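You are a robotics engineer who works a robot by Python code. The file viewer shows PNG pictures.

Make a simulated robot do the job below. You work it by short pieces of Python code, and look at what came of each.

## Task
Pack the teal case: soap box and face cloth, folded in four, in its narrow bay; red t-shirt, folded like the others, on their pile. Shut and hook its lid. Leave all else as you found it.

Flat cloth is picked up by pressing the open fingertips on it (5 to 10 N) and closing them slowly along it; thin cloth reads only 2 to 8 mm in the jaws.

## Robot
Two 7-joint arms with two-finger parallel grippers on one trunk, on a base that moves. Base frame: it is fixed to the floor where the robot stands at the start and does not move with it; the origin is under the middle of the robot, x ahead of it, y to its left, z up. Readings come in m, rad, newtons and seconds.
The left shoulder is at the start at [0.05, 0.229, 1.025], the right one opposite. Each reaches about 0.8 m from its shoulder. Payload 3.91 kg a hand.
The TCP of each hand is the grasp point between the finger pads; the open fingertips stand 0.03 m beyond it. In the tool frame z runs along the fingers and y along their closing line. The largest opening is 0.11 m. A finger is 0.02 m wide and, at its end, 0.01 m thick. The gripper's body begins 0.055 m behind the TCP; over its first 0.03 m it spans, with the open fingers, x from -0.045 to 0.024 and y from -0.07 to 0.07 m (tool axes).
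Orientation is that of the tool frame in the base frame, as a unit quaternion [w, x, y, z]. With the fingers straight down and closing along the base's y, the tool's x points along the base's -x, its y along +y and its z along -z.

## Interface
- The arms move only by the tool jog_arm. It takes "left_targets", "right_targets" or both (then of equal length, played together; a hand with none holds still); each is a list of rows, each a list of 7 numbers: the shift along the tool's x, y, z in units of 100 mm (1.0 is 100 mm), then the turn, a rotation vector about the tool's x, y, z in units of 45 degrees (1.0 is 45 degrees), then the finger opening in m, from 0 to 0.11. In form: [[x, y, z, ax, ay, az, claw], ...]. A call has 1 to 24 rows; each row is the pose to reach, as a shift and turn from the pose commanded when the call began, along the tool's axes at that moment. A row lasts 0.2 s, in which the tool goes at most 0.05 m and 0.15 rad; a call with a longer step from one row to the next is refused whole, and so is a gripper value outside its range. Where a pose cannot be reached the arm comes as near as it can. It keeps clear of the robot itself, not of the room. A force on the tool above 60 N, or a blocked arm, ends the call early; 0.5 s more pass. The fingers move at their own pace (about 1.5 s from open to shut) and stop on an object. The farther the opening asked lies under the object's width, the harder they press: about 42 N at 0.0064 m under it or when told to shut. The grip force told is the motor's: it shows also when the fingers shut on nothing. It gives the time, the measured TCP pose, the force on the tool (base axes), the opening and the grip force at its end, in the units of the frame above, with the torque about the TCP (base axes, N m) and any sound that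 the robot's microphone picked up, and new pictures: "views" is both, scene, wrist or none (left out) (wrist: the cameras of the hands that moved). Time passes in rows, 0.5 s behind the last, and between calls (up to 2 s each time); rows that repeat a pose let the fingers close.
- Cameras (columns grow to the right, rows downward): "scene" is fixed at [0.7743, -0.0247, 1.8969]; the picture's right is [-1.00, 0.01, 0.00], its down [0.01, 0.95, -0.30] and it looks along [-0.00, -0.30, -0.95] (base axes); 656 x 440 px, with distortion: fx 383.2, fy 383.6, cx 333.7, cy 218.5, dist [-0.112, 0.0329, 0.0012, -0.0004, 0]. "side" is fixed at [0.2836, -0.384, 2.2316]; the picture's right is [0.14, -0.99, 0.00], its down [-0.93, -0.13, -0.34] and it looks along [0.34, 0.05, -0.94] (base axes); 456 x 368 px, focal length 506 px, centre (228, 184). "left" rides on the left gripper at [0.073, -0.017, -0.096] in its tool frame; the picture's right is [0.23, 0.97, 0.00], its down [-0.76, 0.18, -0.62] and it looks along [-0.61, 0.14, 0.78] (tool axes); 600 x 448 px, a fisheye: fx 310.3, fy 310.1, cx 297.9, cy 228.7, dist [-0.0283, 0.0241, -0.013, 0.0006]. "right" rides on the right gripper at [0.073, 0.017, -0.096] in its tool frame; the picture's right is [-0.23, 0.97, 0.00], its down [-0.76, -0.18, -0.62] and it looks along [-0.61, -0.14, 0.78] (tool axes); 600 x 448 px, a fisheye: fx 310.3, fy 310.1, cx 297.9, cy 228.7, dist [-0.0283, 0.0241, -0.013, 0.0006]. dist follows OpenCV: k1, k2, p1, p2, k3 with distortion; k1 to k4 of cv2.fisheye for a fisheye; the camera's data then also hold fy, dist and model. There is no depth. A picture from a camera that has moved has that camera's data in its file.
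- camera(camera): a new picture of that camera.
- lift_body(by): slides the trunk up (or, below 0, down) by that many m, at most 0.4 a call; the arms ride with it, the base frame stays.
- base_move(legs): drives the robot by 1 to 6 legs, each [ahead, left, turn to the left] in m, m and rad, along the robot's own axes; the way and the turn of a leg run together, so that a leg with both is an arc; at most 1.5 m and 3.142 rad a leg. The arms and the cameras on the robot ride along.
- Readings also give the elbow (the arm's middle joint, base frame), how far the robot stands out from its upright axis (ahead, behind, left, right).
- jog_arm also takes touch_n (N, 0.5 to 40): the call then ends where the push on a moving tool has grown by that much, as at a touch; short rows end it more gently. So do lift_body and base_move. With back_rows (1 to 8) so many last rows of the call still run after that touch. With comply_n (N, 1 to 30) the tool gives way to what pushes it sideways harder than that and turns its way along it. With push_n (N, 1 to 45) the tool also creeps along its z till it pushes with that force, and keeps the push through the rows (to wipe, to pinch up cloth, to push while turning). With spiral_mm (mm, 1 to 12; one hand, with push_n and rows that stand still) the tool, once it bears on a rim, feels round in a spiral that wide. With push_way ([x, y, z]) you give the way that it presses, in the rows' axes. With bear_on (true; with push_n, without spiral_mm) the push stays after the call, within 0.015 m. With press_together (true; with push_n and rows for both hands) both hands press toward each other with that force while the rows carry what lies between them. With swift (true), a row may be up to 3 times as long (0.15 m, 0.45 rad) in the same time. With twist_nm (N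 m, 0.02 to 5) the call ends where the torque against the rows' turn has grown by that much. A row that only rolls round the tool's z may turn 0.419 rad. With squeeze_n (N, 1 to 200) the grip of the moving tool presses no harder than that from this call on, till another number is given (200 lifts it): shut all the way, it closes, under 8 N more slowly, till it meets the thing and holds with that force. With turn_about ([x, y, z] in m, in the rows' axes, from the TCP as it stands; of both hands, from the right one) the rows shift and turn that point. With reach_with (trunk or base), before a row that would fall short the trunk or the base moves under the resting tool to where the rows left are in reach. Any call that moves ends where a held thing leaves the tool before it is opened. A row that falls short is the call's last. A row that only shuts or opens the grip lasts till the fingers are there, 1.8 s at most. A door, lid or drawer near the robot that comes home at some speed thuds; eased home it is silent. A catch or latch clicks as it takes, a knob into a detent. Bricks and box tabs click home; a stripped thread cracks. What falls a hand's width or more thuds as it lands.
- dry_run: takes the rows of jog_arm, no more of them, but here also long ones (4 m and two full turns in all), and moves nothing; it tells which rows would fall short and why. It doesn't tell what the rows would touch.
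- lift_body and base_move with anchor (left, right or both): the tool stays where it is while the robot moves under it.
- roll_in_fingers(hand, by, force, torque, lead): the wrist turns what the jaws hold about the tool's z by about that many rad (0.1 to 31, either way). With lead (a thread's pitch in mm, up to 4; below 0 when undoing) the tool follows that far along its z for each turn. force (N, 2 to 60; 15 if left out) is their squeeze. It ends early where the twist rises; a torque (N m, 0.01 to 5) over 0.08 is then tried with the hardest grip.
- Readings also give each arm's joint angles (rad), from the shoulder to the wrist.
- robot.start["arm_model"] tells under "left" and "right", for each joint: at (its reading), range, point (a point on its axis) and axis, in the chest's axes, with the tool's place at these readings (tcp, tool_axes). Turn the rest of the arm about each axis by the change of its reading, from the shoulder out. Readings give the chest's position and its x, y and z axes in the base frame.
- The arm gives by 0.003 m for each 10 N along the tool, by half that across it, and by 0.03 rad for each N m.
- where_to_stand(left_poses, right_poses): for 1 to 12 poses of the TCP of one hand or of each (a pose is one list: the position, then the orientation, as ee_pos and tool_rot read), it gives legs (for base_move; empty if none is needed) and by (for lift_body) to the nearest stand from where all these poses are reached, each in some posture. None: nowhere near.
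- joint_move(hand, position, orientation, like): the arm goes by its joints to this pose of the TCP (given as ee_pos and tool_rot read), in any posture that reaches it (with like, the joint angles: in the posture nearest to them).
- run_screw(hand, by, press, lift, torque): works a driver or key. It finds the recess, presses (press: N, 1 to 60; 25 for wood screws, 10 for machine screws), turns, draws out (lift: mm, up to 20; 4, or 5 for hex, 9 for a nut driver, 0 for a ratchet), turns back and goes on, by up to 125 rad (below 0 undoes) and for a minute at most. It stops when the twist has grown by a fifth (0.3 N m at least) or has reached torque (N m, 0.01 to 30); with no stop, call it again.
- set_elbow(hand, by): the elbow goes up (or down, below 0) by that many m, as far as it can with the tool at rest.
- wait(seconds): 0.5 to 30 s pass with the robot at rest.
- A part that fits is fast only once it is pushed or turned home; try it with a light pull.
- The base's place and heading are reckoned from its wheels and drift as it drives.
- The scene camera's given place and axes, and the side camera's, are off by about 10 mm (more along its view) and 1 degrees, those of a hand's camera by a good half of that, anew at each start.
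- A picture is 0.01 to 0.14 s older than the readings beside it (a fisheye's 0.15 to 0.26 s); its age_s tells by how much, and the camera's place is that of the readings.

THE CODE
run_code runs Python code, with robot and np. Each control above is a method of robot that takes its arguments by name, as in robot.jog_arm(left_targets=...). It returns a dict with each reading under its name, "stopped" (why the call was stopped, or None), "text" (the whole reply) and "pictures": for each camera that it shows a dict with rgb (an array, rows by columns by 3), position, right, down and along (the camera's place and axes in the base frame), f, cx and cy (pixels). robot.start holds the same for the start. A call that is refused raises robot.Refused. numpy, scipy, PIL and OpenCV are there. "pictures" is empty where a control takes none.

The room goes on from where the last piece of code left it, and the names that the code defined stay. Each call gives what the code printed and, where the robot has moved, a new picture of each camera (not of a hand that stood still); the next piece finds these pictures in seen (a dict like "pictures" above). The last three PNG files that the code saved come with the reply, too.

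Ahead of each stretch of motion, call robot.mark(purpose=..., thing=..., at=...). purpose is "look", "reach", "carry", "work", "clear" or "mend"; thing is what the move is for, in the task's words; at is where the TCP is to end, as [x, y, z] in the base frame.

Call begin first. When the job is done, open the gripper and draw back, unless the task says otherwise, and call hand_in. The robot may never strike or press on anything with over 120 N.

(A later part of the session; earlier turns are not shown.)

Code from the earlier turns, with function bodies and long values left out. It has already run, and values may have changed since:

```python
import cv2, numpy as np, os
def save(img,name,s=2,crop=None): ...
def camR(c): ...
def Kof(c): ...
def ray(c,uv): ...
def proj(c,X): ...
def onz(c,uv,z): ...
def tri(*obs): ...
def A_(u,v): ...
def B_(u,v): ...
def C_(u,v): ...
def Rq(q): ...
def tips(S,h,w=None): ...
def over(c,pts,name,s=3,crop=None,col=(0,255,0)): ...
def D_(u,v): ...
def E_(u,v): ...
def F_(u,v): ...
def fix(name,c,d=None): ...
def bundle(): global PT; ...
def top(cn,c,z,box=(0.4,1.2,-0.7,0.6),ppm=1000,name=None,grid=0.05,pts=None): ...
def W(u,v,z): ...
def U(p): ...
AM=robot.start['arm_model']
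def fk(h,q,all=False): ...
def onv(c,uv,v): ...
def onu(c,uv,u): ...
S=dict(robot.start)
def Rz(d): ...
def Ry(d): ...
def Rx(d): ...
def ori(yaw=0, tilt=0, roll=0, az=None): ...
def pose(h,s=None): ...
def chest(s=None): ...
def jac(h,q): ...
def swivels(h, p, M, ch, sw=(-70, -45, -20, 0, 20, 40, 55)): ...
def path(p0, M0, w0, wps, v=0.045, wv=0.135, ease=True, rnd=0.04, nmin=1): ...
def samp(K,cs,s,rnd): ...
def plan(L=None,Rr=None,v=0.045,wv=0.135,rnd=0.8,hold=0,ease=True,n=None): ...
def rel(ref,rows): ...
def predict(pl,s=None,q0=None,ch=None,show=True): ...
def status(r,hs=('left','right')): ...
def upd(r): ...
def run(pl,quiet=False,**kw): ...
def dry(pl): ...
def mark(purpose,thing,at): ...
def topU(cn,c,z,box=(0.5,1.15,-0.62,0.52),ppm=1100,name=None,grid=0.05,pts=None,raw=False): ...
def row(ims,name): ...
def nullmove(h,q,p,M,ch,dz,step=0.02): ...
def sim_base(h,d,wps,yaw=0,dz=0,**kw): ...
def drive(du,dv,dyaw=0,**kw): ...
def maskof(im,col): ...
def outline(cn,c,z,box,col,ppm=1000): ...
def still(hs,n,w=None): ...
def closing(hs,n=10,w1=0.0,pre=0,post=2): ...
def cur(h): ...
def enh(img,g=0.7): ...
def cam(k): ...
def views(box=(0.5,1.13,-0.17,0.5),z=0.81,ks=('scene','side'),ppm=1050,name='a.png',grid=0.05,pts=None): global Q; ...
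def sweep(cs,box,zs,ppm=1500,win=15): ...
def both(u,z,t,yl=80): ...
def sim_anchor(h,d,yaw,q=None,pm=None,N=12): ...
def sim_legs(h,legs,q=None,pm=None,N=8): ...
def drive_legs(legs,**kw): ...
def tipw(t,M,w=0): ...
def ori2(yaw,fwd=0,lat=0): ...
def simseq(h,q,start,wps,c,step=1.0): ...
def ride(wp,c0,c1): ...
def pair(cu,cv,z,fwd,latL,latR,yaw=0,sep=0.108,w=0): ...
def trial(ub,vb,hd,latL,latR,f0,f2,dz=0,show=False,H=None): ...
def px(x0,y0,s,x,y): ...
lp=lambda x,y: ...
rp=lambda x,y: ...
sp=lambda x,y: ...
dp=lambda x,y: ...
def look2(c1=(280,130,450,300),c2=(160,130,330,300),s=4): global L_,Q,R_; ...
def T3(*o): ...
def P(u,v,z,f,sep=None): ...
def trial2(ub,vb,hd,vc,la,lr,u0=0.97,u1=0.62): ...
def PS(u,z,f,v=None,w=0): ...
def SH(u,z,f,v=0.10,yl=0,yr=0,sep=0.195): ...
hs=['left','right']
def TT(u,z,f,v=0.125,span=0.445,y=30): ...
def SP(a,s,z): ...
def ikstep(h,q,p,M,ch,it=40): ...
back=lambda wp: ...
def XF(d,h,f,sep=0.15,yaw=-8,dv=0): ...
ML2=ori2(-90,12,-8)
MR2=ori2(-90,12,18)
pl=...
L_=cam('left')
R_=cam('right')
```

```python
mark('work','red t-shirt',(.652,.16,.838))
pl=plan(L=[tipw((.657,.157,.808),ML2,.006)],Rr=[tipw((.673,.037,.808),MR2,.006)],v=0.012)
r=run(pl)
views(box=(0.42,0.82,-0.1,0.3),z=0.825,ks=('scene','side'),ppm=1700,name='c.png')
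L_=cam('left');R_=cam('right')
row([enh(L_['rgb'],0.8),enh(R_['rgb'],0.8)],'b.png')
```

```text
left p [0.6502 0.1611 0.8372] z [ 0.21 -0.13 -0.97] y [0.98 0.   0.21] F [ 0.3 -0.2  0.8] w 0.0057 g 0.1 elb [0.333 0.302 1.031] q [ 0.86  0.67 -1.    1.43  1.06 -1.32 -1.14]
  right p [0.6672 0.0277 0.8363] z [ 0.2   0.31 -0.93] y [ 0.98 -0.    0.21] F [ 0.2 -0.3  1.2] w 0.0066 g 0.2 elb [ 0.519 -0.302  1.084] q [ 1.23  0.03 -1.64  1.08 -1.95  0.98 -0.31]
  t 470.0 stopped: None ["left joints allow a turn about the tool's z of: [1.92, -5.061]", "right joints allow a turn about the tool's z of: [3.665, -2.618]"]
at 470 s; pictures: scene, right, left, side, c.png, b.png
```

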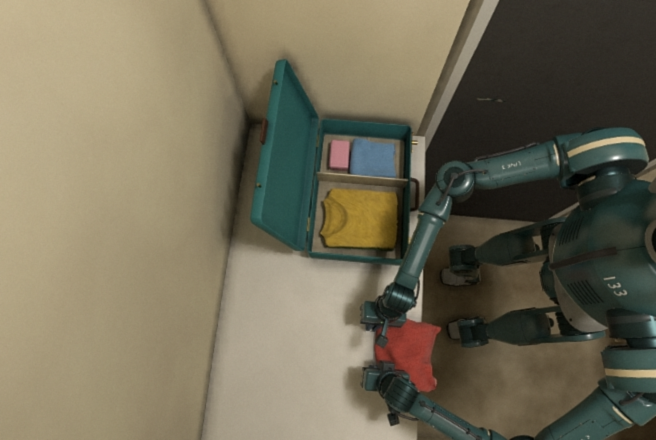

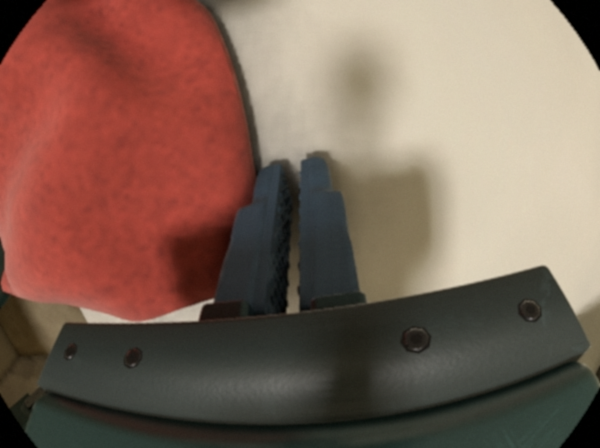

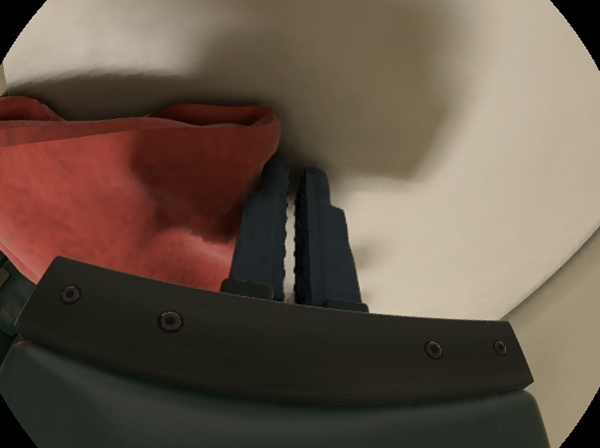

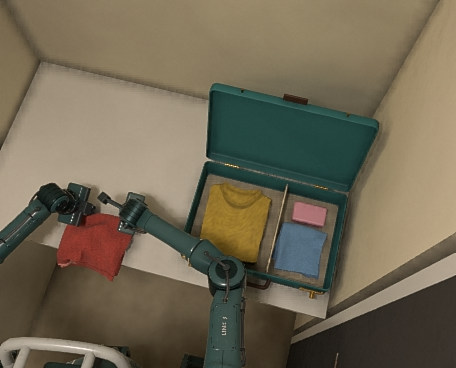

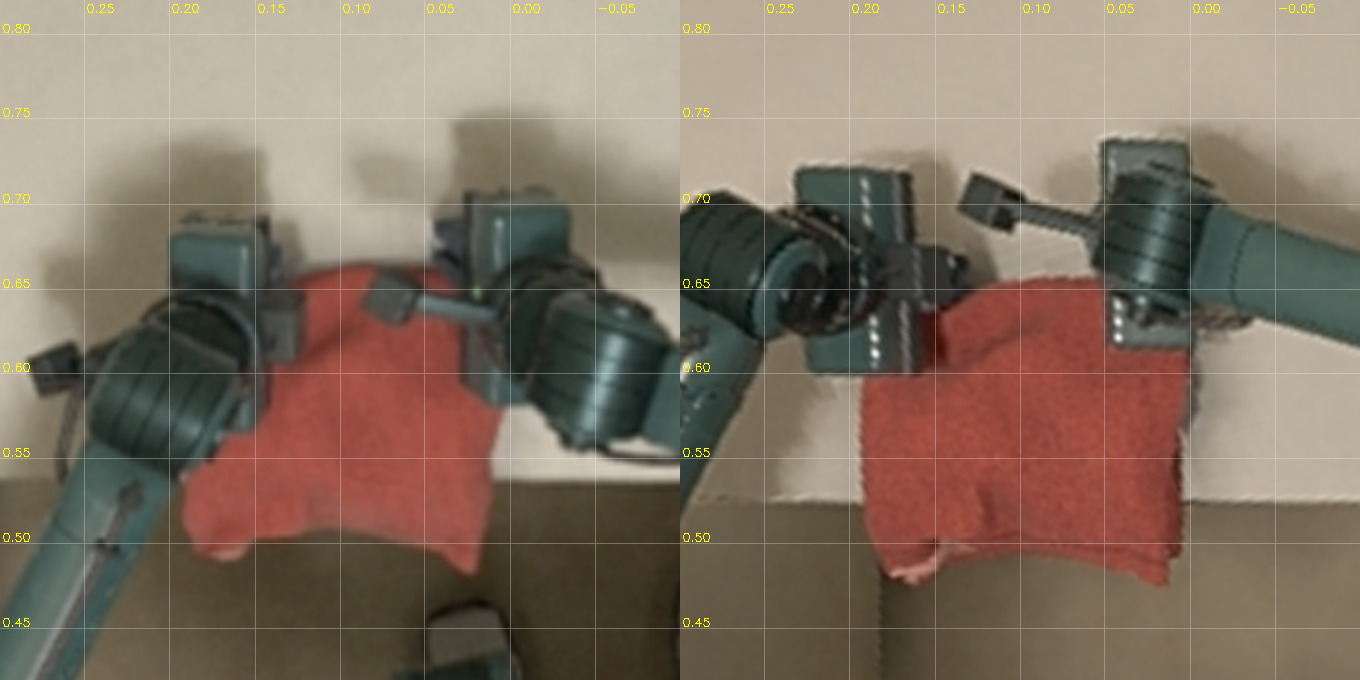

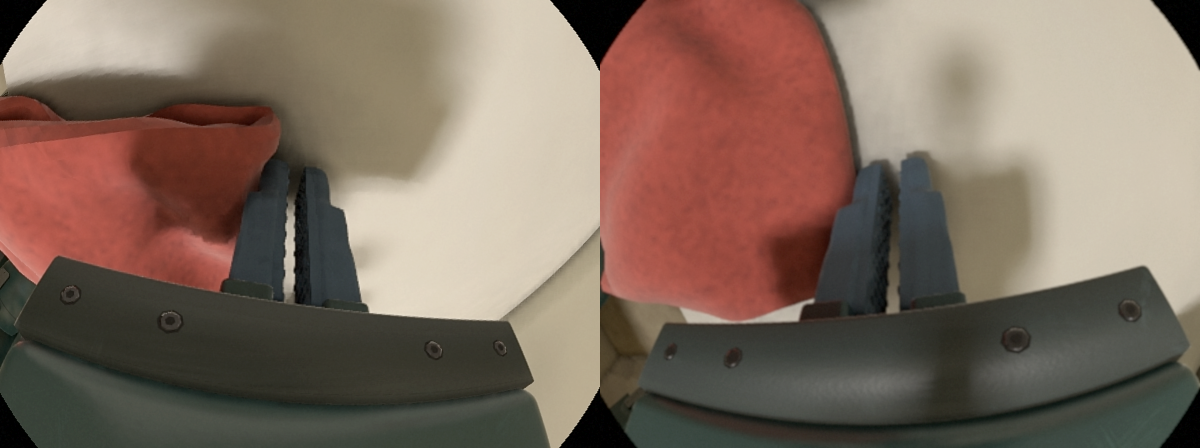

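```python
def CH(u,v,hd,z): return (np.array([u,v,z]),Rz(hd))
def simseq2(h,q,start,wps,c,step=1.0):
    K,cs=path(*start,wps);N=int(cs[-1]/step)+2;P=[];er=0;Qs=[]
    for f in np.arange(1,N+1)/N:
        p,M,w=samp(K,cs,f*cs[-1],0.8);q,e,pts=ikstep(h,q,p,M,c);P.append(pts);er=max(er,e);Qs.append(q)
    Qs=np.array(Qs);rg=np.array(AM[h]['range']);mg=np.minimum(Qs-rg[:,0],rg[:,1]-Qs).min(0)
    return q,np.array(P),er,mg,np.abs(np.diff(Qs,axis=0)).max() if len(Qs)>1 else 0
c0=chest();q0={h:np.array(S[h+'_joint angles']) for h in hs}
UP={'left':tipw((.668,.157,.90),ML2,.04),'right':tipw((.684,.037,.90),MR2,.04)}
qU={h:simseq2(h,q0[h],cur(h),[UP[h]],c0)[0] for h in hs}
res=[]
for bu in(0.0,-.06,-.12):
  for bv in(-.139,-.06,0.0):
    for hd in(8.7,0):
      for cz in(1.188,1.10):
        c=CH(bu,bv,hd,cz);out=[]
        seq=[pair(.42,.097,.90,45,-8,18,sep=.124,w=.08),pair(.45,.097,.815,80,-8,18,sep=.124,w=.09),pair(.525,.097,.81,80,-8,18,sep=.124,w=.09),
             pair(.54,.097,.88,60,-8,18,sep=.124),pair(.58,.097,1.05,25,-8,18,sep=.124)]
        for h in hs:
            st=ride(UP[h],c0,CH(bu,bv,hd,c0[0][2]))
            q,P,er,mg,dq=simseq2(h,qU[h],st,[s[h] for s in seq],c,1.5)
            out.append((er,mg.min(),int(mg.argmin())+1,P[:,3,1].max() if h=='left' else P[:,3,1].min(),dq))
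        print(bu,bv,hd,cz,' | '.join('err %.3f mg %.2f(j%d) ev %.2f dq %.2f'%o for o in out))
```

```text
0.0 -0.139 8.7 1.188 err 0.000 mg 0.31(j4) ev 0.38 dq 0.56 | err 0.028 mg 0.02(j2) ev -0.33 dq 0.52
0.0 -0.139 8.7 1.1 err 0.000 mg 0.16(j4) ev 0.39 dq 0.53 | err 0.001 mg 0.02(j2) ev -0.33 dq 0.48
0.0 -0.139 0 1.188 err 0.000 mg 0.21(j4) ev 0.40 dq 0.70 | err 0.059 mg 0.02(j2) ev -0.37 dq 0.52
0.0 -0.139 0 1.1 err 0.000 mg 0.06(j4) ev 0.40 dq 0.65 | err 0.029 mg 0.02(j2) ev -0.38 dq 0.45
0.0 -0.06 8.7 1.188 err 0.000 mg 0.26(j4) ev 0.43 dq 0.59 | err 0.038 mg 0.02(j3) ev -0.30 dq 0.73
0.0 -0.06 8.7 1.1 err 0.000 mg 0.10(j4) ev 0.44 dq 0.49 | err 0.015 mg 0.02(j3) ev -0.30 dq 0.75
0.0 -0.06 0 1.188 err 0.000 mg 0.16(j4) ev 0.44 dq 0.60 | err 0.039 mg 0.02(j2) ev -0.32 dq 0.91
0.0 -0.06 0 1.1 err 0.008 mg 0.02(j4) ev 0.46 dq 0.53 | err 0.017 mg 0.02(j2) ev -0.33 dq 0.84
0.0 0.0 8.7 1.188 err 0.000 mg 0.26(j4) ev 0.47 dq 0.54 | err 0.054 mg 0.02(j3) ev -0.30 dq 0.81
0.0 0.0 8.7 1.1 err 0.000 mg 0.12(j4) ev 0.47 dq 0.46 | err 0.032 mg 0.02(j3) ev -0.30 dq 0.92
0.0 0.0 0 1.188 err 0.000 mg 0.16(j4) ev 0.47 dq 0.52 | err 0.051 mg 0.02(j3) ev -0.32 dq 0.90
0.0 0.0 0 1.1 err 0.006 mg 0.02(j4) ev 0.47 dq 0.48 | err 0.031 mg 0.02(j3) ev -0.32 dq 1.12
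-0.06 -0.139 8.7 1.188 err 0.000 mg 0.50(j4) ev 0.36 dq 0.50 | err 0.027 mg 0.02(j3) ev -0.33 dq 0.61
-0.06 -0.139 8.7 1.1 err 0.000 mg 0.37(j4) ev 0.37 dq 0.45 | err 0.005 mg 0.02(j3) ev -0.33 dq 0.57
-0.06 -0.139 0 1.188 err 0.000 mg 0.39(j4) ev 0.38 dq 0.67 | err 0.053 mg 0.02(j2) ev -0.37 dq 0.60
-0.06 -0.139 0 1.1 err 0.000 mg 0.25(j4) ev 0.39 dq 0.61 | err 0.026 mg 0.02(j2) ev -0.37 dq 0.57
-0.06 -0.06 8.7 1.188 err 0.000 mg 0.45(j4) ev 0.41 dq 0.58 | err 0.044 mg 0.02(j3) ev -0.31 dq 0.88
-0.06 -0.06 8.7 1.1 err 0.000 mg 0.31(j4) ev 0.42 dq 0.47 | err 0.024 mg 0.02(j3) ev -0.32 dq 0.84
-0.06 -0.06 0 1.188 err 0.000 mg 0.34(j4) ev 0.43 dq 0.62 | err 0.042 mg 0.02(j3) ev -0.32 dq 0.97
-0.06 -0.06 0 1.1 err 0.000 mg 0.19(j4) ev 0.44 dq 0.52 | err 0.022 mg 0.02(j3) ev -0.33 dq 0.83
-0.06 0.0 8.7 1.188 err 0.000 mg 0.45(j4) ev 0.45 dq 0.58 | err 0.060 mg 0.02(j3) ev -0.31 dq 0.91
-0.06 0.0 8.7 1.1 err 0.000 mg 0.32(j4) ev 0.46 dq 0.46 | err 0.040 mg 0.02(j3) ev -0.32 dq 0.88
-0.06 0.0 0 1.188 err 0.000 mg 0.34(j4) ev 0.45 dq 0.56 | err 0.057 mg 0.02(j3) ev -0.32 dq 1.02
-0.06 0.0 0 1.1 err 0.000 mg 0.20(j4) ev 0.46 dq 0.48 | err 0.038 mg 0.02(j3) ev -0.33 dq 0.98
-0.12 -0.139 8.7 1.188 err 0.000 mg 0.42(j4) ev 0.34 dq 0.54 | err 0.032 mg 0.02(j3) ev -0.32 dq 0.66
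-0.12 -0.139 8.7 1.1 err 0.006 mg 0.02(j4) ev 0.35 dq 0.89 | err 0.017 mg 0.02(j3) ev -0.33 dq 0.68
-0.12 -0.139 0 1.188 err 0.000 mg 0.58(j4) ev 0.36 dq 0.57 | err 0.053 mg 0.02(j2) ev -0.36 dq 0.65
-0.12 -0.139 0 1.1 err 0.000 mg 0.46(j4) ev 0.37 dq 0.51 | err 0.036 mg 0.02(j2) ev -0.36 dq 0.70
-0.12 -0.06 8.7 1.188 err 0.000 mg 0.54(j4) ev 0.39 dq 0.59 | err 0.047 mg 0.02(j3) ev -0.32 dq 0.89
-0.12 -0.06 8.7 1.1 err 0.000 mg 0.15(j4) ev 0.40 dq 0.83 | err 0.030 mg 0.02(j3) ev -0.33 dq 0.82
-0.12 -0.06 0 1.188 err 0.000 mg 0.54(j4) ev 0.41 dq 0.64 | err 0.044 mg 0.02(j3) ev -0.32 dq 0.86
-0.12 -0.06 0 1.1 err 0.000 mg 0.41(j4) ev 0.42 dq 0.51 | err 0.028 mg 0.02(j3) ev -0.33 dq 0.98
-0.12 0.0 8.7 1.188 err 0.000 mg 0.42(j2) ev 0.45 dq 0.66 | err 0.063 mg 0.02(j3) ev -0.31 dq 0.86
-0.12 0.0 8.7 1.1 err 0.001 mg 0.10(j4) ev 0.45 dq 0.87 | err 0.046 mg 0.02(j3) ev -0.33 dq 0.86
-0.12 0.0 0 1.188 err 0.000 mg 0.54(j4) ev 0.43 dq 0.63 | err 0.058 mg 0.02(j3) ev -0.31 dq 1.00
-0.12 0.0 0 1.1 err 0.000 mg 0.41(j4) ev 0.44 dq 0.49 | err 0.043 mg 0.02(j3) ev -0.33 dq 1.09
at 470 s; pictures: none, as the robot has not moved
```

```python
res=[]
import itertools,time
t0=time.time()
for dz in(0,-.06,-.12):
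  qR,got=nullmove('right',qU['right'],UP['right'][0],UP['right'][1],c0,dz) if dz else (qU['right'],0)
  print('dz',dz,got,qR.round(2))
  qq={'left':qU['left'],'right':qR}
  for bu,bv,hd,cz in itertools.product((0.0,-.06),(-.14,-.07),(8.7,18),(1.188,1.11)):
        c=CH(bu,bv,hd,cz);out=[]
        seq=[pair(.42,.097,.90,45,-8,18,sep=.124,w=.08),pair(.45,.097,.815,78,-8,18,sep=.124,w=.09),pair(.525,.097,.81,78,-8,18,sep=.124,w=.09),
             pair(.54,.097,.88,60,-8,18,sep=.124),pair(.58,.097,1.05,25,-8,18,sep=.124)]
        for h in (hs if dz==0 else ['right']):
            st=ride(UP[h],c0,CH(bu,bv,hd,c0[0][2]))
            q,P,er,mg,dq=simseq2(h,qq[h],st,[s[h] for s in seq],c,1.5)
            out.append((er,mg.min(),int(mg.argmin())+1,P[:,3,1].max() if h=='left' else P[:,3,1].min(),dq))
        print(bu,bv,hd,cz,' | '.join('err %.3f mg %.2f(j%d) ev %.2f dq %.2f'%o for o in out))
print(time.time()-t0)
```

```text
dz 0 0 [ 1.38  0.06 -1.56  1.17 -1.85  1.14 -0.31]
0.0 -0.14 8.7 1.188 err 0.000 mg 0.31(j4) ev 0.38 dq 0.54 | err 0.023 mg 0.02(j2) ev -0.33 dq 0.51
0.0 -0.14 8.7 1.11 err 0.000 mg 0.18(j4) ev 0.39 dq 0.52 | err 0.000 mg 0.02(j5) ev -0.33 dq 0.47
0.0 -0.14 18 1.188 err 0.000 mg 0.42(j4) ev 0.36 dq 0.43 | err 0.016 mg 0.02(j3) ev -0.30 dq 0.47
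0.0 -0.14 18 1.11 err 0.000 mg 0.30(j4) ev 0.37 dq 0.39 | err 0.000 mg 0.02(j5) ev -0.31 dq 0.46
0.0 -0.07 8.7 1.188 err 0.000 mg 0.26(j4) ev 0.42 dq 0.56 | err 0.032 mg 0.02(j3) ev -0.30 dq 0.69
0.0 -0.07 8.7 1.11 err 0.000 mg 0.12(j4) ev 0.43 dq 0.49 | err 0.013 mg 0.02(j3) ev -0.30 dq 0.70
0.0 -0.07 18 1.188 err 0.000 mg 0.37(j4) ev 0.41 dq 0.50 | err 0.033 mg 0.02(j3) ev -0.28 dq 0.67
0.0 -0.07 18 1.11 err 0.000 mg 0.25(j4) ev 0.42 dq 0.44 | err 0.016 mg 0.02(j3) ev -0.30 dq 0.62
-0.06 -0.14 8.7 1.188 err 0.000 mg 0.50(j4) ev 0.36 dq 0.48 | err 0.023 mg 0.02(j3) ev -0.33 dq 0.59
-0.06 -0.14 8.7 1.11 err 0.000 mg 0.38(j4) ev 0.37 dq 0.44 | err 0.004 mg 0.02(j3) ev -0.33 dq 0.56
-0.06 -0.14 18 1.188 err 0.000 mg 0.61(j2) ev 0.34 dq 0.42 | err 0.022 mg 0.02(j3) ev -0.30 dq 0.61
-0.06 -0.14 18 1.11 err 0.000 mg 0.48(j6) ev 0.35 dq 0.52 | err 0.005 mg 0.02(j3) ev -0.31 dq 0.55
-0.06 -0.07 8.7 1.188 err 0.000 mg 0.45(j4) ev 0.41 dq 0.54 | err 0.038 mg 0.02(j3) ev -0.31 dq 0.85
-0.06 -0.07 8.7 1.11 err 0.000 mg 0.33(j4) ev 0.41 dq 0.46 | err 0.020 mg 0.02(j3) ev -0.32 dq 0.81
-0.06 -0.07 18 1.188 err 0.000 mg 0.52(j2) ev 0.40 dq 0.48 | err 0.040 mg 0.02(j3) ev -0.30 dq 0.72
-0.06 -0.07 18 1.11 err 0.000 mg 0.44(j2) ev 0.41 dq 0.48 | err 0.023 mg 0.02(j3) ev -0.31 dq 0.74
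dz -0.06 -0.061242878989668625 [ 1.15  0.02 -1.19  1.17 -2.18  1.35 -0.42]
0.0 -0.14 8.7 1.188 err 0.023 mg 0.02(j2) ev -0.33 dq 0.51
0.0 -0.14 8.7 1.11 err 0.000 mg 0.02(j5) ev -0.32 dq 0.47
0.0 -0.14 18 1.188 err 0.016 mg 0.02(j3) ev -0.31 dq 0.47
0.0 -0.14 18 1.11 err 0.000 mg 0.02(j5) ev -0.31 dq 0.46
0.0 -0.07 8.7 1.188 err 0.032 mg 0.02(j3) ev -0.32 dq 0.69
0.0 -0.07 8.7 1.11 err 0.013 mg 0.02(j3) ev -0.31 dq 0.70
0.0 -0.07 18 1.188 err 0.033 mg 0.02(j3) ev -0.30 dq 0.67
0.0 -0.07 18 1.11 err 0.016 mg 0.02(j3) ev -0.30 dq 0.62
-0.06 -0.14 8.7 1.188 err 0.023 mg 0.02(j3) ev -0.33 dq 0.59
-0.06 -0.14 8.7 1.11 err 0.004 mg 0.02(j3) ev -0.33 dq 0.56
-0.06 -0.14 18 1.188 err 0.022 mg 0.02(j3) ev -0.32 dq 0.61
-0.06 -0.14 18 1.11 err 0.005 mg 0.02(j3) ev -0.32 dq 0.55
-0.06 -0.07 8.7 1.188 err 0.038 mg 0.02(j3) ev -0.33 dq 0.85
-0.06 -0.07 8.7 1.11 err 0.020 mg 0.02(j3) ev -0.33 dq 0.81
-0.06 -0.07 18 1.188 err 0.040 mg 0.02(j3) ev -0.31 dq 0.79
-0.06 -0.07 18 1.11 err 0.023 mg 0.02(j3) ev -0.32 dq 0.74
dz -0.12 -0.12059243388261742 [ 0.89 -0.17 -0.71  1.17 -2.65  1.58 -0.66]
0.0 -0.14 8.7 1.188 err 0.023 mg 0.02(j2) ev -0.33 dq 0.51
0.0 -0.14 8.7 1.11 err 0.000 mg 0.02(j5) ev -0.31 dq 0.47
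0.0 -0.14 18 1.188 err 0.016 mg 0.02(j3) ev -0.31 dq 0.47
0.0 -0.14 18 1.11 err 0.000 mg 0.02(j5) ev -0.31 dq 0.46
0.0 -0.07 8.7 1.188 err 0.032 mg 0.02(j3) ev -0.32 dq 0.69
0.0 -0.07 8.7 1.11 err 0.013 mg 0.02(j3) ev -0.31 dq 0.70
0.0 -0.07 18 1.188 err 0.033 mg 0.02(j3) ev -0.30 dq 0.67
0.0 -0.07 18 1.11 err 0.016 mg 0.02(j3) ev -0.30 dq 0.62
-0.06 -0.14 8.7 1.188 err 0.023 mg 0.02(j3) ev -0.33 dq 0.59
-0.06 -0.14 8.7 1.11 err 0.004 mg 0.02(j3) ev -0.33 dq 0.56
-0.06 -0.14 18 1.188 err 0.022 mg 0.02(j3) ev -0.32 dq 0.61
-0.06 -0.14 18 1.11 err 0.005 mg 0.02(j3) ev -0.32 dq 0.55
-0.06 -0.07 8.7 1.188 err 0.038 mg 0.02(j3) ev -0.33 dq 0.85
-0.06 -0.07 8.7 1.11 err 0.020 mg 0.02(j3) ev -0.33 dq 0.81
-0.06 -0.07 18 1.188 err 0.040 mg 0.02(j3) ev -0.31 dq 0.81
-0.06 -0.07 18 1.11 err 0.023 mg 0.02(j3) ev -0.32 dq 0.74
6.115991830825806
at 470 s; pictures: none, as the robot has not moved
```

```python
def trace(h,q,start,wps,c):
    prev=start
    for wp in wps:
        q,P,er,mg,dq=simseq2(h,q,prev,[wp],c,0.7);prev=wp
        print('  ',h,(wp[0]+.03*wp[1][:,2]).round(2),'err %.3f mg %.2f(j%d) dq %.2f'%(er,mg.min(),mg.argmin()+1,dq),q.round(2),'elb',P[-1,3].round(2),'wr',P[-1,5].round(2))
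    return q
c=CH(-.02,-.14,15,1.13)
seq=[pair(.42,.097,.90,45,-8,18,sep=.124,w=.08),pair(.45,.097,.815,78,-8,18,sep=.124,w=.09),pair(.525,.097,.81,78,-8,18,sep=.124,w=.09),
             pair(.54,.097,.88,60,-8,18,sep=.124),pair(.58,.097,1.05,25,-8,18,sep=.124)]
for h in hs:
    trace(h,qU[h],ride(UP[h],c0,c),[s[h] for s in seq],c)
qR,got=nullmove('right',qU['right'],UP['right'][0],UP['right'][1],c0,-.12)
trace('right',qR,ride(UP['right'],c0,c),[s['right'] for s in seq],c)
```

```text
left [0.42 0.16 0.9 ] err 0.000 mg 0.35(j4) dq 0.10 [ 0.72  0.98 -0.85  2.17  0.78 -1.09 -0.85] elb [0.03 0.37 1.  ] wr [0.27 0.19 1.05]
   left [0.45 0.16 0.82] err 0.000 mg 0.35(j4) dq 0.15 [ 0.08  0.7  -0.58  1.88 -0.32 -0.29 -0.57] elb [-0.05  0.29  0.89] wr [0.24 0.19 0.86]
   left [0.52 0.16 0.81] err 0.000 mg 0.69(j4) dq 0.07 [ 0.35  0.6  -0.72  1.62 -0.24 -0.25 -0.6 ] elb [0.03 0.28 0.89] wr [0.31 0.19 0.86]
   left [0.54 0.16 0.88] err 0.000 mg 0.75(j4) dq 0.15 [ 0.9   0.8  -1.13  1.76  0.48 -0.68 -0.75] elb [0.09 0.34 0.99] wr [0.35 0.19 0.99]
   left [0.58 0.16 1.05] err 0.000 mg 0.52(j6) dq 0.16 [ 1.58  0.42 -1.16  1.1   1.35 -1.49 -1.22] elb [0.22 0.28 1.14] wr [0.49 0.19 1.25]
   right [0.42 0.04 0.9 ] err 0.000 mg 0.32(j5) dq 0.12 [ 1.51  0.17 -1.79  1.95 -2.55  1.49  0.48] elb [ 0.39 -0.3   1.11] wr [ 0.27 -0.03  1.05]
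   right [0.45 0.04 0.82] err 0.000 mg 0.02(j5) dq 0.14 [ 1.55 -0.3  -2.55  1.64 -2.84  1.63  1.08] elb [ 0.34 -0.17  1.11] wr [ 0.25 -0.03  0.86]
   right [0.52 0.04 0.81] err 0.010 mg 0.02(j3) dq 0.06 [ 1.56 -0.24 -2.55  1.47 -2.84  1.41  1.02] elb [ 0.35 -0.19  1.11] wr [ 0.32 -0.02  0.86]
   right [0.54 0.04 0.88] err 0.002 mg 0.02(j3) dq 0.08 [ 1.86 -0.06 -2.4   1.66 -2.61  1.07  0.9 ] elb [ 0.37 -0.24  1.2 ] wr [ 0.36 -0.03  0.98]
   right [0.58 0.04 1.05] err 0.000 mg 0.20(j3) dq 0.23 [ 2.09  0.13 -2.06  1.21 -1.25  0.96 -0.36] elb [ 0.36 -0.3   1.27] wr [ 0.49 -0.03  1.24]
   right [0.42 0.04 0.9 ] err 0.000 mg 0.02(j5) dq 0.14 [ 1.08  0.18 -1.4   1.95 -2.84  1.68  0.09] elb [ 0.36 -0.31  0.99] wr [ 0.27 -0.03  1.05]
   right [0.45 0.04 0.82] err 0.000 mg 0.02(j5) dq 0.19 [ 1.55 -0.3  -2.55  1.64 -2.84  1.63  1.08] elb [ 0.34 -0.17  1.11] wr [ 0.25 -0.03  0.86]
   right [0.52 0.04 0.81] err 0.010 mg 0.02(j3) dq 0.06 [ 1.56 -0.24 -2.55  1.47 -2.84  1.41  1.02] elb [ 0.35 -0.19  1.11] wr [ 0.32 -0.02  0.86]
   right [0.54 0.04 0.88] err 0.002 mg 0.02(j3) dq 0.08 [ 1.86 -0.06 -2.4   1.66 -2.61  1.07  0.9 ] elb [ 0.37 -0.24  1.2 ] wr [ 0.36 -0.03  0.98]
   right [0.58 0.04 1.05] err 0.000 mg 0.20(j3) dq 0.23 [ 2.09  0.13 -2.06  1.21 -1.25  0.96 -0.36] elb [ 0.36 -0.3   1.27] wr [ 0.49 -0.03  1.24]
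at 470 s; pictures: none, as the robot has not moved
```

```python
def pairm(cu,cv,z,fwd,latL,latR,yaw=0,sep=0.124,w=0):
    d=Rz(yaw)@np.array([0,sep/2,0]);c=np.array([cu,cv,z])
    return {'left':tipw(c+d,Rz(yaw)@ori2(-90,fwd,latL),w),'right':tipw(c-d,Rz(yaw)@ori2(90,fwd,latR),w)}
def fkU(h,q,c):
    tcp,Rt,J,pts=jac(h,np.array(q,float));return c[0]+c[1]@tcp,c[1]@Rt,c[0]+pts@c[1].T
for c in [CH(-.02,-.10,12,1.188),CH(-.04,-.07,10,1.188),CH(-.04,-.07,10,1.13)]:
    print(c[0])
    seq=[pairm(.44,.097,.83,78,-14,16,w=.09),pairm(.525,.097,.81,78,-14,16,w=.09),
             pairm(.54,.097,.88,60,-14,16),pairm(.58,.097,1.05,25,-14,16)]
    trace('left',qU['left'],ride(UP['left'],c0,c),[s['left'] for s in seq],c)
    qs,e,pts=ikstep('right',[.2,.4,-.8,1.8,-.2,-.5,-.6],*seq[0]['right'][:2],c,it=200)
    print('  seed',qs.round(2),e,pts[3].round(2))
    trace('right',qs,seq[0]['right'],[s['right'] for s in seq[1:]],c)
    for f in np.linspace(0,1,6):
        p,M,pts=fkU('right',qU['right']+(qs-qU['right'])*f,c);print('    tip',(p+.03*M[:,2]).round(2),'cam',(p+M@np.array([.073,.017,-.096])).round(2),'z',M[:,2].round(2))
```

```text
[-0.02  -0.1    1.188]
   left [0.44 0.16 0.83] err 0.000 mg 0.58(j4) dq 0.15 [-0.06  0.61 -0.5   1.81 -0.29 -0.12 -0.72] elb [-0.05  0.3   0.93] wr [0.23 0.21 0.87]
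   left [0.52 0.16 0.81] err 0.000 mg 0.78(j4) dq 0.09 [ 0.24  0.5  -0.63  1.47 -0.26 -0.05 -0.71] elb [0.03 0.29 0.92] wr [0.32 0.21 0.85]
   left [0.54 0.16 0.88] err 0.000 mg 0.81(j4) dq 0.15 [ 0.79  0.79 -1.16  1.7   0.38 -0.51 -0.68] elb [0.1  0.37 1.03] wr [0.36 0.21 0.99]
   left [0.58 0.16 1.05] err 0.000 mg 0.68(j6) dq 0.18 [ 1.49  0.53 -1.25  1.26  1.44 -1.32 -1.14] elb [0.22 0.33 1.17] wr [0.49 0.21 1.24]
  seed [-0.12 -0.16 -0.68  1.6  -1.37 -0.63 -0.28] 5.634636585705177e-06 [ 0.04 -0.26  0.88]
   right [0.52 0.04 0.81] err 0.000 mg 0.23(j2) dq 0.07 [ 0.11 -0.17 -0.58  1.34 -1.33 -0.54 -0.19] elb [ 0.11 -0.24  0.89] wr [ 0.32 -0.03  0.85]
   right [0.54 0.04 0.88] err 0.000 mg 0.19(j2) dq 0.20 [ 0.24 -0.21 -0.53  1.62 -0.52 -0.96 -0.91] elb [ 0.15 -0.22  0.9 ] wr [ 0.36 -0.03  0.99]
   right [0.58 0.04 1.05] err 0.000 mg 0.02(j2) dq 0.13 [ 0.99 -0.38 -0.16  1.32 -0.07 -1.83 -1.07] elb [ 0.3  -0.15  1.05] wr [ 0.49 -0.03  1.24]
    tip [0.51 0.11 0.9 ] cam [0.49 0.14 1.04] z [ 0.18  0.32 -0.93]
    tip [0.39 0.21 0.89] cam [0.42 0.17 1.03] z [-0.11  0.74 -0.66]
    tip [0.33 0.26 0.94] cam [0.4  0.16 1.02] z [-0.11  0.97 -0.21]
    tip [0.37 0.25 0.98] cam [0.4  0.11 0.99] z [0.23 0.96 0.13]
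    tip [0.43 0.17 0.94] cam [0.39 0.03 0.92] z [0.69 0.71 0.13]
    tip [0.44 0.03 0.83] cam [ 0.34 -0.07  0.83] z [ 0.94  0.28 -0.2 ]
[-0.04  -0.07   1.188]
   left [0.44 0.16 0.83] err 0.000 mg 0.58(j6) dq 0.16 [-0.03  0.55 -0.53  1.8  -0.41 -0.18 -0.63] elb [-0.05  0.32  0.92] wr [0.23 0.21 0.87]
   left [0.52 0.16 0.81] err 0.000 mg 0.80(j4) dq 0.10 [ 0.25  0.43 -0.62  1.45 -0.38 -0.09 -0.63] elb [0.03 0.3  0.91] wr [0.32 0.21 0.85]
   left [0.54 0.16 0.88] err 0.000 mg 0.84(j4) dq 0.15 [ 0.79  0.73 -1.15  1.68  0.32 -0.56 -0.64] elb [0.11 0.39 1.02] wr [0.36 0.21 0.99]
   left [0.58 0.16 1.05] err 0.000 mg 0.67(j6) dq 0.18 [ 1.48  0.48 -1.21  1.2   1.38 -1.34 -1.11] elb [0.23 0.34 1.17] wr [0.49 0.21 1.24]
  seed [-0.1  -0.11 -0.64  1.63 -1.27 -0.57 -0.35] 5.2017407333126986e-05 [ 0.03 -0.24  0.88]
   right [0.52 0.04 0.81] err 0.000 mg 0.27(j2) dq 0.08 [ 0.13 -0.13 -0.54  1.34 -1.25 -0.47 -0.25] elb [ 0.1  -0.23  0.89] wr [ 0.32 -0.03  0.85]
   right [0.54 0.04 0.88] err 0.000 mg 0.27(j2) dq 0.21 [ 0.31 -0.11 -0.56  1.61 -0.4  -0.96 -0.9 ] elb [ 0.15 -0.22  0.9 ] wr [ 0.36 -0.03  0.99]
   right [0.58 0.04 1.05] err 0.000 mg 0.09(j2) dq 0.13 [ 1.03 -0.31 -0.19  1.26  0.04 -1.81 -1.08] elb [ 0.29 -0.15  1.05] wr [ 0.49 -0.03  1.24]
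    tip [0.49 0.12 0.9 ] cam [0.48 0.15 1.04] z [ 0.19  0.31 -0.93]
    tip [0.38 0.23 0.89] cam [0.41 0.18 1.03] z [-0.09  0.74 -0.66]
    tip [0.33 0.28 0.95] cam [0.39 0.17 1.03] z [-0.09  0.98 -0.2 ]
    tip [0.37 0.26 0.98] cam [0.4  0.11 1.  ] z [0.25 0.96 0.14]
    tip [0.43 0.17 0.94] cam [0.39 0.03 0.93] z [0.7  0.7  0.13]
    tip [0.44 0.03 0.83] cam [ 0.34 -0.07  0.83] z [ 0.94  0.28 -0.2 ]
[-0.04 -0.07  1.13]
   left [0.44 0.16 0.83] err 0.000 mg 0.49(j4) dq 0.15 [ 0.06  0.7  -0.61  1.98 -0.32 -0.36 -0.58] elb [-0.03  0.36  0.89] wr [0.23 0.21 0.87]
   left [0.52 0.16 0.81] err 0.000 mg 0.61(j4) dq 0.09 [ 0.33  0.57 -0.72  1.64 -0.25 -0.27 -0.6 ] elb [0.04 0.33 0.88] wr [0.32 0.21 0.85]
   left [0.54 0.16 0.88] err 0.000 mg 0.73(j4) dq 0.15 [ 0.85  0.76 -1.09  1.78  0.47 -0.69 -0.72] elb [0.12 0.39 0.98] wr [0.36 0.21 0.99]
   left [0.58 0.16 1.05] err 0.000 mg 0.53(j6) dq 0.16 [ 1.54  0.43 -1.09  1.14  1.36 -1.48 -1.13] elb [0.24 0.33 1.13] wr [0.49 0.21 1.24]
  seed [-0.02 -0.04 -0.75  1.8  -1.02 -0.77 -0.54] 3.189601632954669e-06 [ 0.05 -0.26  0.82]
   right [0.52 0.04 0.81] err 0.000 mg 0.35(j2) dq 0.07 [ 0.19 -0.05 -0.65  1.54 -0.94 -0.65 -0.49] elb [ 0.12 -0.25  0.83] wr [ 0.32 -0.03  0.85]
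   right [0.54 0.04 0.88] err 0.000 mg 0.31(j2) dq 0.14 [ 0.4  -0.09 -0.59  1.72 -0.33 -1.14 -0.91] elb [ 0.18 -0.23  0.85] wr [ 0.36 -0.03  0.99]
   right [0.58 0.04 1.05] err 0.000 mg 0.09(j2) dq 0.13 [ 1.17 -0.31 -0.17  1.21  0.07 -1.89 -1.06] elb [ 0.31 -0.14  1.03] wr [ 0.49 -0.03  1.24]
    tip [0.49 0.12 0.84] cam [0.48 0.15 0.98] z [ 0.19  0.31 -0.93]
    tip [0.37 0.23 0.85] cam [0.4  0.18 0.98] z [-0.11  0.77 -0.63]
    tip [0.32 0.27 0.92] cam [0.38 0.16 0.99] z [-0.1   0.99 -0.12]
    tip [0.36 0.25 0.97] cam [0.39 0.1  0.98] z [0.27 0.94 0.23]
    tip [0.42 0.16 0.94] cam [0.38 0.02 0.92] z [0.72 0.66 0.19]
    tip [0.44 0.03 0.83] cam [ 0.34 -0.07  0.83] z [ 0.94  0.28 -0.2 ]
at 470 s; pictures: none, as the robot has not moved
```

```python
for fwd in(65,75):
 for latR in(18,28,36):
  for bu,bv,hd,cz in [(0.02,-.14,8.7,1.188),(0.02,-.14,8.7,1.10),(0.02,-.12,20,1.10),(-.04,-.12,20,1.10),(-.04,-.06,10,1.10),(0.02,-.16,25,1.05)]:
        c=CH(bu,bv,hd,cz);out=[]
        seq=[pair(.45,.097,.90,40,-8,latR,sep=.124,w=.08),pair(.46,.097,.81,fwd,-8,latR,sep=.124,w=.09),pair(.535,.097,.80,fwd,-8,latR,sep=.124,w=.09),
             pair(.54,.097,.88,55,-8,latR,sep=.124),pair(.58,.097,1.05,25,-8,latR,sep=.124)]
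        for h in hs:
            st=ride(UP[h],c0,CH(bu,bv,hd,c0[0][2]))
            q,P,er,mg,dq=simseq2(h,qU[h],st,[s[h] for s in seq],c,1.2)
            out.append((er,mg.min(),int(mg.argmin())+1,P[:,3,1].max() if h=='left' else P[:,3,1].min(),np.sort(mg)[1]))
        print(fwd,latR,bu,bv,hd,cz,' | '.join('err %.3f mg %.2f(j%d) ev %.2f mg2 %.2f'%o for o in out))
```

```text
65 18 0.02 -0.14 8.7 1.188 err 0.000 mg 0.34(j4) ev 0.38 mg2 0.52 | err 0.000 mg 0.02(j3) ev -0.33 mg2 0.02
65 18 0.02 -0.14 8.7 1.1 err 0.000 mg 0.22(j4) ev 0.39 mg2 0.31 | err 0.000 mg 0.02(j5) ev -0.33 mg2 0.23
65 18 0.02 -0.12 20 1.1 err 0.000 mg 0.36(j4) ev 0.37 mg2 0.36 | err 0.000 mg 0.02(j5) ev -0.32 mg2 0.20
65 18 -0.04 -0.12 20 1.1 err 0.000 mg 0.43(j6) ev 0.36 mg2 0.50 | err 0.000 mg 0.02(j5) ev -0.31 mg2 0.14
65 18 -0.04 -0.06 10 1.1 err 0.000 mg 0.37(j6) ev 0.41 mg2 0.39 | err 0.005 mg 0.02(j3) ev -0.32 mg2 0.02
65 18 0.02 -0.16 25 1.05 err 0.000 mg 0.32(j6) ev 0.34 mg2 0.43 | err 0.000 mg 0.03(j5) ev -0.33 mg2 0.28
65 28 0.02 -0.14 8.7 1.188 err 0.000 mg 0.34(j4) ev 0.38 mg2 0.52 | err 0.024 mg 0.02(j3) ev -0.35 mg2 0.02
65 28 0.02 -0.14 8.7 1.1 err 0.000 mg 0.22(j4) ev 0.39 mg2 0.31 | err 0.007 mg 0.02(j3) ev -0.36 mg2 0.02
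65 28 0.02 -0.12 20 1.1 err 0.000 mg 0.36(j4) ev 0.37 mg2 0.36 | err 0.014 mg 0.02(j3) ev -0.33 mg2 0.02
65 28 -0.04 -0.12 20 1.1 err 0.000 mg 0.43(j6) ev 0.36 mg2 0.50 | err 0.021 mg 0.02(j3) ev -0.35 mg2 0.02
65 28 -0.04 -0.06 10 1.1 err 0.000 mg 0.37(j6) ev 0.41 mg2 0.39 | err 0.032 mg 0.02(j3) ev -0.36 mg2 0.02
65 28 0.02 -0.16 25 1.05 err 0.000 mg 0.32(j6) ev 0.34 mg2 0.43 | err 0.000 mg 0.02(j5) ev -0.35 mg2 0.11
65 36 0.02 -0.14 8.7 1.188 err 0.000 mg 0.34(j4) ev 0.38 mg2 0.52 | err 0.043 mg 0.02(j2) ev -0.39 mg2 0.02
65 36 0.02 -0.14 8.7 1.1 err 0.000 mg 0.22(j4) ev 0.39 mg2 0.31 | err 0.029 mg 0.02(j2) ev -0.39 mg2 0.02
65 36 0.02 -0.12 20 1.1 err 0.000 mg 0.36(j4) ev 0.37 mg2 0.36 | err 0.036 mg 0.02(j3) ev -0.37 mg2 0.02
65 36 -0.04 -0.12 20 1.1 err 0.000 mg 0.43(j6) ev 0.36 mg2 0.50 | err 0.042 mg 0.02(j3) ev -0.39 mg2 0.02
65 36 -0.04 -0.06 10 1.1 err 0.000 mg 0.37(j6) ev 0.41 mg2 0.39 | err 0.036 mg 0.02(j2) ev -0.39 mg2 0.02
65 36 0.02 -0.16 25 1.05 err 0.000 mg 0.32(j6) ev 0.34 mg2 0.43 | err 0.018 mg 0.02(j3) ev -0.37 mg2 0.02
75 18 0.02 -0.14 8.7 1.188 err 0.000 mg 0.33(j4) ev 0.38 mg2 0.56 | err 0.018 mg 0.02(j2) ev -0.33 mg2 0.02
75 18 0.02 -0.14 8.7 1.1 err 0.000 mg 0.21(j4) ev 0.39 mg2 0.35 | err 0.000 mg 0.02(j5) ev -0.33 mg2 0.07
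75 18 0.02 -0.12 20 1.1 err 0.000 mg 0.34(j4) ev 0.37 mg2 0.39 | err 0.000 mg 0.02(j5) ev -0.32 mg2 0.05
75 18 -0.04 -0.12 20 1.1 err 0.000 mg 0.42(j6) ev 0.36 mg2 0.52 | err 0.006 mg 0.02(j3) ev -0.31 mg2 0.02
75 18 -0.04 -0.06 10 1.1 err 0.000 mg 0.37(j4) ev 0.41 mg2 0.39 | err 0.019 mg 0.02(j3) ev -0.32 mg2 0.02
75 18 0.02 -0.16 25 1.05 err 0.000 mg 0.32(j6) ev 0.34 mg2 0.41 | err 0.000 mg 0.02(j5) ev -0.33 mg2 0.18
75 28 0.02 -0.14 8.7 1.188 err 0.000 mg 0.33(j4) ev 0.38 mg2 0.56 | err 0.038 mg 0.02(j2) ev -0.35 mg2 0.02
75 28 0.02 -0.14 8.7 1.1 err 0.000 mg 0.21(j4) ev 0.39 mg2 0.35 | err 0.019 mg 0.02(j2) ev -0.36 mg2 0.02
75 28 0.02 -0.12 20 1.1 err 0.000 mg 0.34(j4) ev 0.37 mg2 0.39 | err 0.024 mg 0.02(j3) ev -0.33 mg2 0.02
75 28 -0.04 -0.12 20 1.1 err 0.000 mg 0.42(j6) ev 0.36 mg2 0.52 | err 0.033 mg 0.02(j3) ev -0.35 mg2 0.02
75 28 -0.04 -0.06 10 1.1 err 0.000 mg 0.37(j4) ev 0.41 mg2 0.39 | err 0.047 mg 0.02(j3) ev -0.37 mg2 0.02
75 28 0.02 -0.16 25 1.05 err 0.000 mg 0.32(j6) ev 0.34 mg2 0.41 | err 0.004 mg 0.02(j3) ev -0.35 mg2 0.02
75 36 0.02 -0.14 8.7 1.188 err 0.000 mg 0.33(j4) ev 0.38 mg2 0.56 | err 0.055 mg 0.02(j2) ev -0.39 mg2 0.02
75 36 0.02 -0.14 8.7 1.1 err 0.000 mg 0.21(j4) ev 0.39 mg2 0.35 | err 0.039 mg 0.02(j2) ev -0.39 mg2 0.02
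75 36 0.02 -0.12 20 1.1 err 0.000 mg 0.34(j4) ev 0.37 mg2 0.39 | err 0.046 mg 0.02(j3) ev -0.37 mg2 0.02
75 36 -0.04 -0.12 20 1.1 err 0.000 mg 0.42(j6) ev 0.36 mg2 0.52 | err 0.054 mg 0.02(j3) ev -0.39 mg2 0.02
75 36 -0.04 -0.06 10 1.1 err 0.000 mg 0.37(j4) ev 0.41 mg2 0.39 | err 0.036 mg 0.02(j2) ev -0.39 mg2 0.02
75 36 0.02 -0.16 25 1.05 err 0.000 mg 0.32(j6) ev 0.34 mg2 0.41 | err 0.028 mg 0.02(j3) ev -0.37 mg2 0.02
at 470 s; pictures: none, as the robot has not moved
```

```python
for fwd in(70,80):
 for latL,latR in((-16,10),(-24,2)):
  for bu,bv,hd,cz in [(0.03,-.14,8.7,1.188),(0.03,-.14,8.7,1.10),(0.03,-.14,18,1.12),(-.02,-.14,12,1.12),(0.03,-.18,20,1.12),(0.03,-.16,22,1.05)]:
        c=CH(bu,bv,hd,cz);out=[]
        seq=[pair(.45,.097,.90,40,latL,latR,sep=.124,w=.08),pair(.46,.097,.81,fwd,latL,latR,sep=.124,w=.09),pair(.535,.097,.80,fwd,latL,latR,sep=.124,w=.09),
             pair(.54,.097,.88,55,latL,latR,sep=.124),pair(.58,.097,1.05,25,latL,latR,sep=.124)]
        for h in hs:
            st=ride(UP[h],c0,CH(bu,bv,hd,c0[0][2]))
            q,P,er,mg,dq=simseq2(h,qU[h],st,[s[h] for s in seq],c,1.2)
            o=np.argsort(mg)
            out.append((er,mg[o[0]],o[0]+1,mg[o[1]],o[1]+1,P[:,3,1].max() if h=='left' else P[:,3,1].min()))
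        print(fwd,latR,bu,bv,hd,cz,' | '.join('err %.3f mg %.2f(j%d) %.2f(j%d) ev %.2f'%o for o in out))
```

```text
70 10 0.03 -0.14 8.7 1.188 err 0.000 mg 0.37(j4) 0.65(j6) ev 0.39 | err 0.000 mg 0.02(j5) 0.04(j2) ev -0.32
70 10 0.03 -0.14 8.7 1.1 err 0.000 mg 0.25(j4) 0.44(j6) ev 0.40 | err 0.000 mg 0.03(j5) 0.14(j2) ev -0.32
70 10 0.03 -0.14 18 1.12 err 0.000 mg 0.39(j4) 0.45(j6) ev 0.37 | err 0.000 mg 0.02(j5) 0.23(j6) ev -0.30
70 10 -0.02 -0.14 12 1.12 err 0.000 mg 0.48(j4) 0.49(j6) ev 0.37 | err 0.000 mg 0.02(j5) 0.23(j2) ev -0.30
70 10 0.03 -0.18 20 1.12 err 0.000 mg 0.44(j6) 0.49(j4) ev 0.33 | err 0.000 mg 0.07(j5) 0.21(j2) ev -0.30
70 10 0.03 -0.16 22 1.05 err 0.000 mg 0.32(j6) 0.40(j4) ev 0.35 | err 0.000 mg 0.18(j5) 0.19(j6) ev -0.30
70 2 0.03 -0.14 8.7 1.188 err 0.000 mg 0.46(j4) 0.64(j6) ev 0.39 | err 0.000 mg 0.02(j2) 0.04(j5) ev -0.31
70 2 0.03 -0.14 8.7 1.1 err 0.000 mg 0.32(j4) 0.45(j6) ev 0.40 | err 0.000 mg 0.04(j2) 0.21(j5) ev -0.31
70 2 0.03 -0.14 18 1.12 err 0.000 mg 0.46(j6) 0.47(j4) ev 0.37 | err 0.000 mg 0.18(j2) 0.19(j6) ev -0.27
70 2 -0.02 -0.14 12 1.12 err 0.000 mg 0.49(j6) 0.56(j4) ev 0.37 | err 0.000 mg 0.11(j5) 0.16(j2) ev -0.29
70 2 0.03 -0.18 20 1.12 err 0.000 mg 0.44(j6) 0.58(j4) ev 0.33 | err 0.000 mg 0.11(j2) 0.22(j6) ev -0.28
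70 2 0.03 -0.16 22 1.05 err 0.000 mg 0.32(j6) 0.49(j4) ev 0.35 | err 0.000 mg 0.13(j6) 0.22(j2) ev -0.27
80 10 0.03 -0.14 8.7 1.188 err 0.000 mg 0.36(j4) 0.65(j6) ev 0.39 | err 0.023 mg 0.02(j2) 0.02(j3) ev -0.32
80 10 0.03 -0.14 8.7 1.1 err 0.000 mg 0.23(j4) 0.46(j6) ev 0.40 | err 0.000 mg 0.02(j5) 0.03(j2) ev -0.32
80 10 0.03 -0.14 18 1.12 err 0.000 mg 0.38(j4) 0.48(j6) ev 0.37 | err 0.000 mg 0.02(j5) 0.13(j3) ev -0.30
80 10 -0.02 -0.14 12 1.12 err 0.000 mg 0.46(j4) 0.49(j6) ev 0.37 | err 0.000 mg 0.02(j5) 0.08(j3) ev -0.30
80 10 0.03 -0.18 20 1.12 err 0.000 mg 0.48(j4) 0.48(j6) ev 0.33 | err 0.000 mg 0.02(j5) 0.13(j2) ev -0.30
80 10 0.03 -0.16 22 1.05 err 0.000 mg 0.33(j6) 0.39(j4) ev 0.35 | err 0.000 mg 0.09(j6) 0.10(j5) ev -0.30
80 2 0.03 -0.14 8.7 1.188 err 0.000 mg 0.45(j4) 0.65(j6) ev 0.39 | err 0.021 mg 0.02(j2) 0.02(j5) ev -0.31
80 2 0.03 -0.14 8.7 1.1 err 0.000 mg 0.31(j4) 0.46(j6) ev 0.40 | err 0.000 mg 0.02(j2) 0.02(j5) ev -0.31
80 2 0.03 -0.14 18 1.12 err 0.000 mg 0.46(j4) 0.48(j6) ev 0.37 | err 0.000 mg 0.10(j6) 0.10(j2) ev -0.27
80 2 -0.02 -0.14 12 1.12 err 0.000 mg 0.49(j6) 0.55(j4) ev 0.37 | err 0.000 mg 0.02(j5) 0.09(j2) ev -0.29
80 2 0.03 -0.18 20 1.12 err 0.000 mg 0.16(j7) 0.47(j6) ev 0.33 | err 0.000 mg 0.03(j2) 0.14(j6) ev -0.28
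80 2 0.03 -0.16 22 1.05 err 0.000 mg 0.33(j6) 0.48(j4) ev 0.35 | err 0.000 mg 0.04(j6) 0.13(j2) ev -0.27
at 470 s; pictures: none, as the robot has not moved
```

```python
LL,LR=-18,8
c0=chest();c1=CH(.02,-.14,18,c0[0][2]);c2=CH(.02,-.14,18,1.11)
A=pair(.63,.06,.97,40,LL,LR,yaw=-5,sep=.128,w=.06)
plA=plan(L=[tipw((.668,.157,.875),ML2,.006),A['left']],Rr=[tipw((.684,.037,.875),MR2,.006),A['right']],v=0.04)
qA=predict(plA);dry(plA)
G0=pair(.445,.097,.815,72,LL,LR,sep=.124,w=.09)
seq=[G0,pair(.53,.097,.805,72,LL,LR,sep=.124,w=.09),pair(.54,.097,.88,55,LL,LR,sep=.124),pair(.58,.097,1.05,25,LL,LR,sep=.124)]
for h in hs:
    st=ride(A[h],c0,c2);print(h,'after ride',(st[0]+.03*st[1][:,2]).round(3))
    trace(h,qA[h],st,[s[h] for s in seq],c2)
```

```text
left pred n=7 err 0.0000 elbow v[0.303 0.362] zmin 1.04 end [0.261 0.362 1.064] q [ 0.76  0.98 -0.76  1.99  1.15 -1.06 -1.13] margin [1.91 1.07 1.58 0.52 1.71 0.57 1.87]
right pred n=7 err 0.0001 elbow v[-0.324 -0.304] zmin 1.09 end [ 0.539 -0.313  1.189] q [ 1.58  0.07 -1.75  1.75 -2.29  1.52  0.38] margin [1.38 0.44 0.82 0.76 0.57 0.48 2.62]
left dry: every row is in reach
right dry: every row is in reach
left after ride [0.459 0.198 0.892]
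   left [0.44 0.16 0.82] err 0.000 mg 0.45(j4) dq 0.12 [ 0.16  0.91 -0.65  1.99  0.45 -0.24 -1.1 ] elb [-0.03  0.33  0.92] wr [0.25 0.23 0.88]
   left [0.53 0.16 0.8 ] err 0.000 mg 0.59(j4) dq 0.09 [ 0.5   0.77 -0.9   1.7   0.57 -0.21 -1.17] elb [0.05 0.33 0.91] wr [0.33 0.23 0.87]
   left [0.54 0.16 0.88] err 0.000 mg 0.71(j4) dq 0.10 [ 0.89  0.84 -1.02  1.8   0.97 -0.69 -1.16] elb [0.1  0.36 0.98] wr [0.37 0.23 1.  ]
   left [0.58 0.16 1.05] err 0.000 mg 0.48(j6) dq 0.15 [ 1.53  0.46 -1.03  1.18  1.48 -1.53 -1.27] elb [0.23 0.3  1.11] wr [0.49 0.23 1.24]
right after ride [0.469 0.071 0.892]
   right [0.44 0.04 0.82] err 0.000 mg 0.04(j5) dq 0.09 [ 1.4  -0.16 -2.21  1.73 -2.82  1.89  0.81] elb [ 0.4  -0.19  1.05] wr [0.24 0.   0.88]
   right [0.53 0.04 0.8 ] err 0.000 mg 0.02(j5) dq 0.07 [ 1.45 -0.08 -2.25  1.57 -2.84  1.63  0.78] elb [ 0.42 -0.21  1.06] wr [0.32 0.   0.87]
   right [0.54 0.04 0.88] err 0.000 mg 0.08(j5) dq 0.08 [ 1.66  0.1  -2.    1.73 -2.5   1.47  0.55] elb [ 0.44 -0.26  1.13] wr [0.36 0.   1.01]
   right [0.58 0.04 1.05] err 0.000 mg 0.48(j5) dq 0.13 [ 1.89  0.19 -1.6   1.29 -1.69  1.48 -0.17] elb [ 0.43 -0.29  1.21] wr [0.49 0.   1.25]
at 470 s; pictures: scene, side
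```

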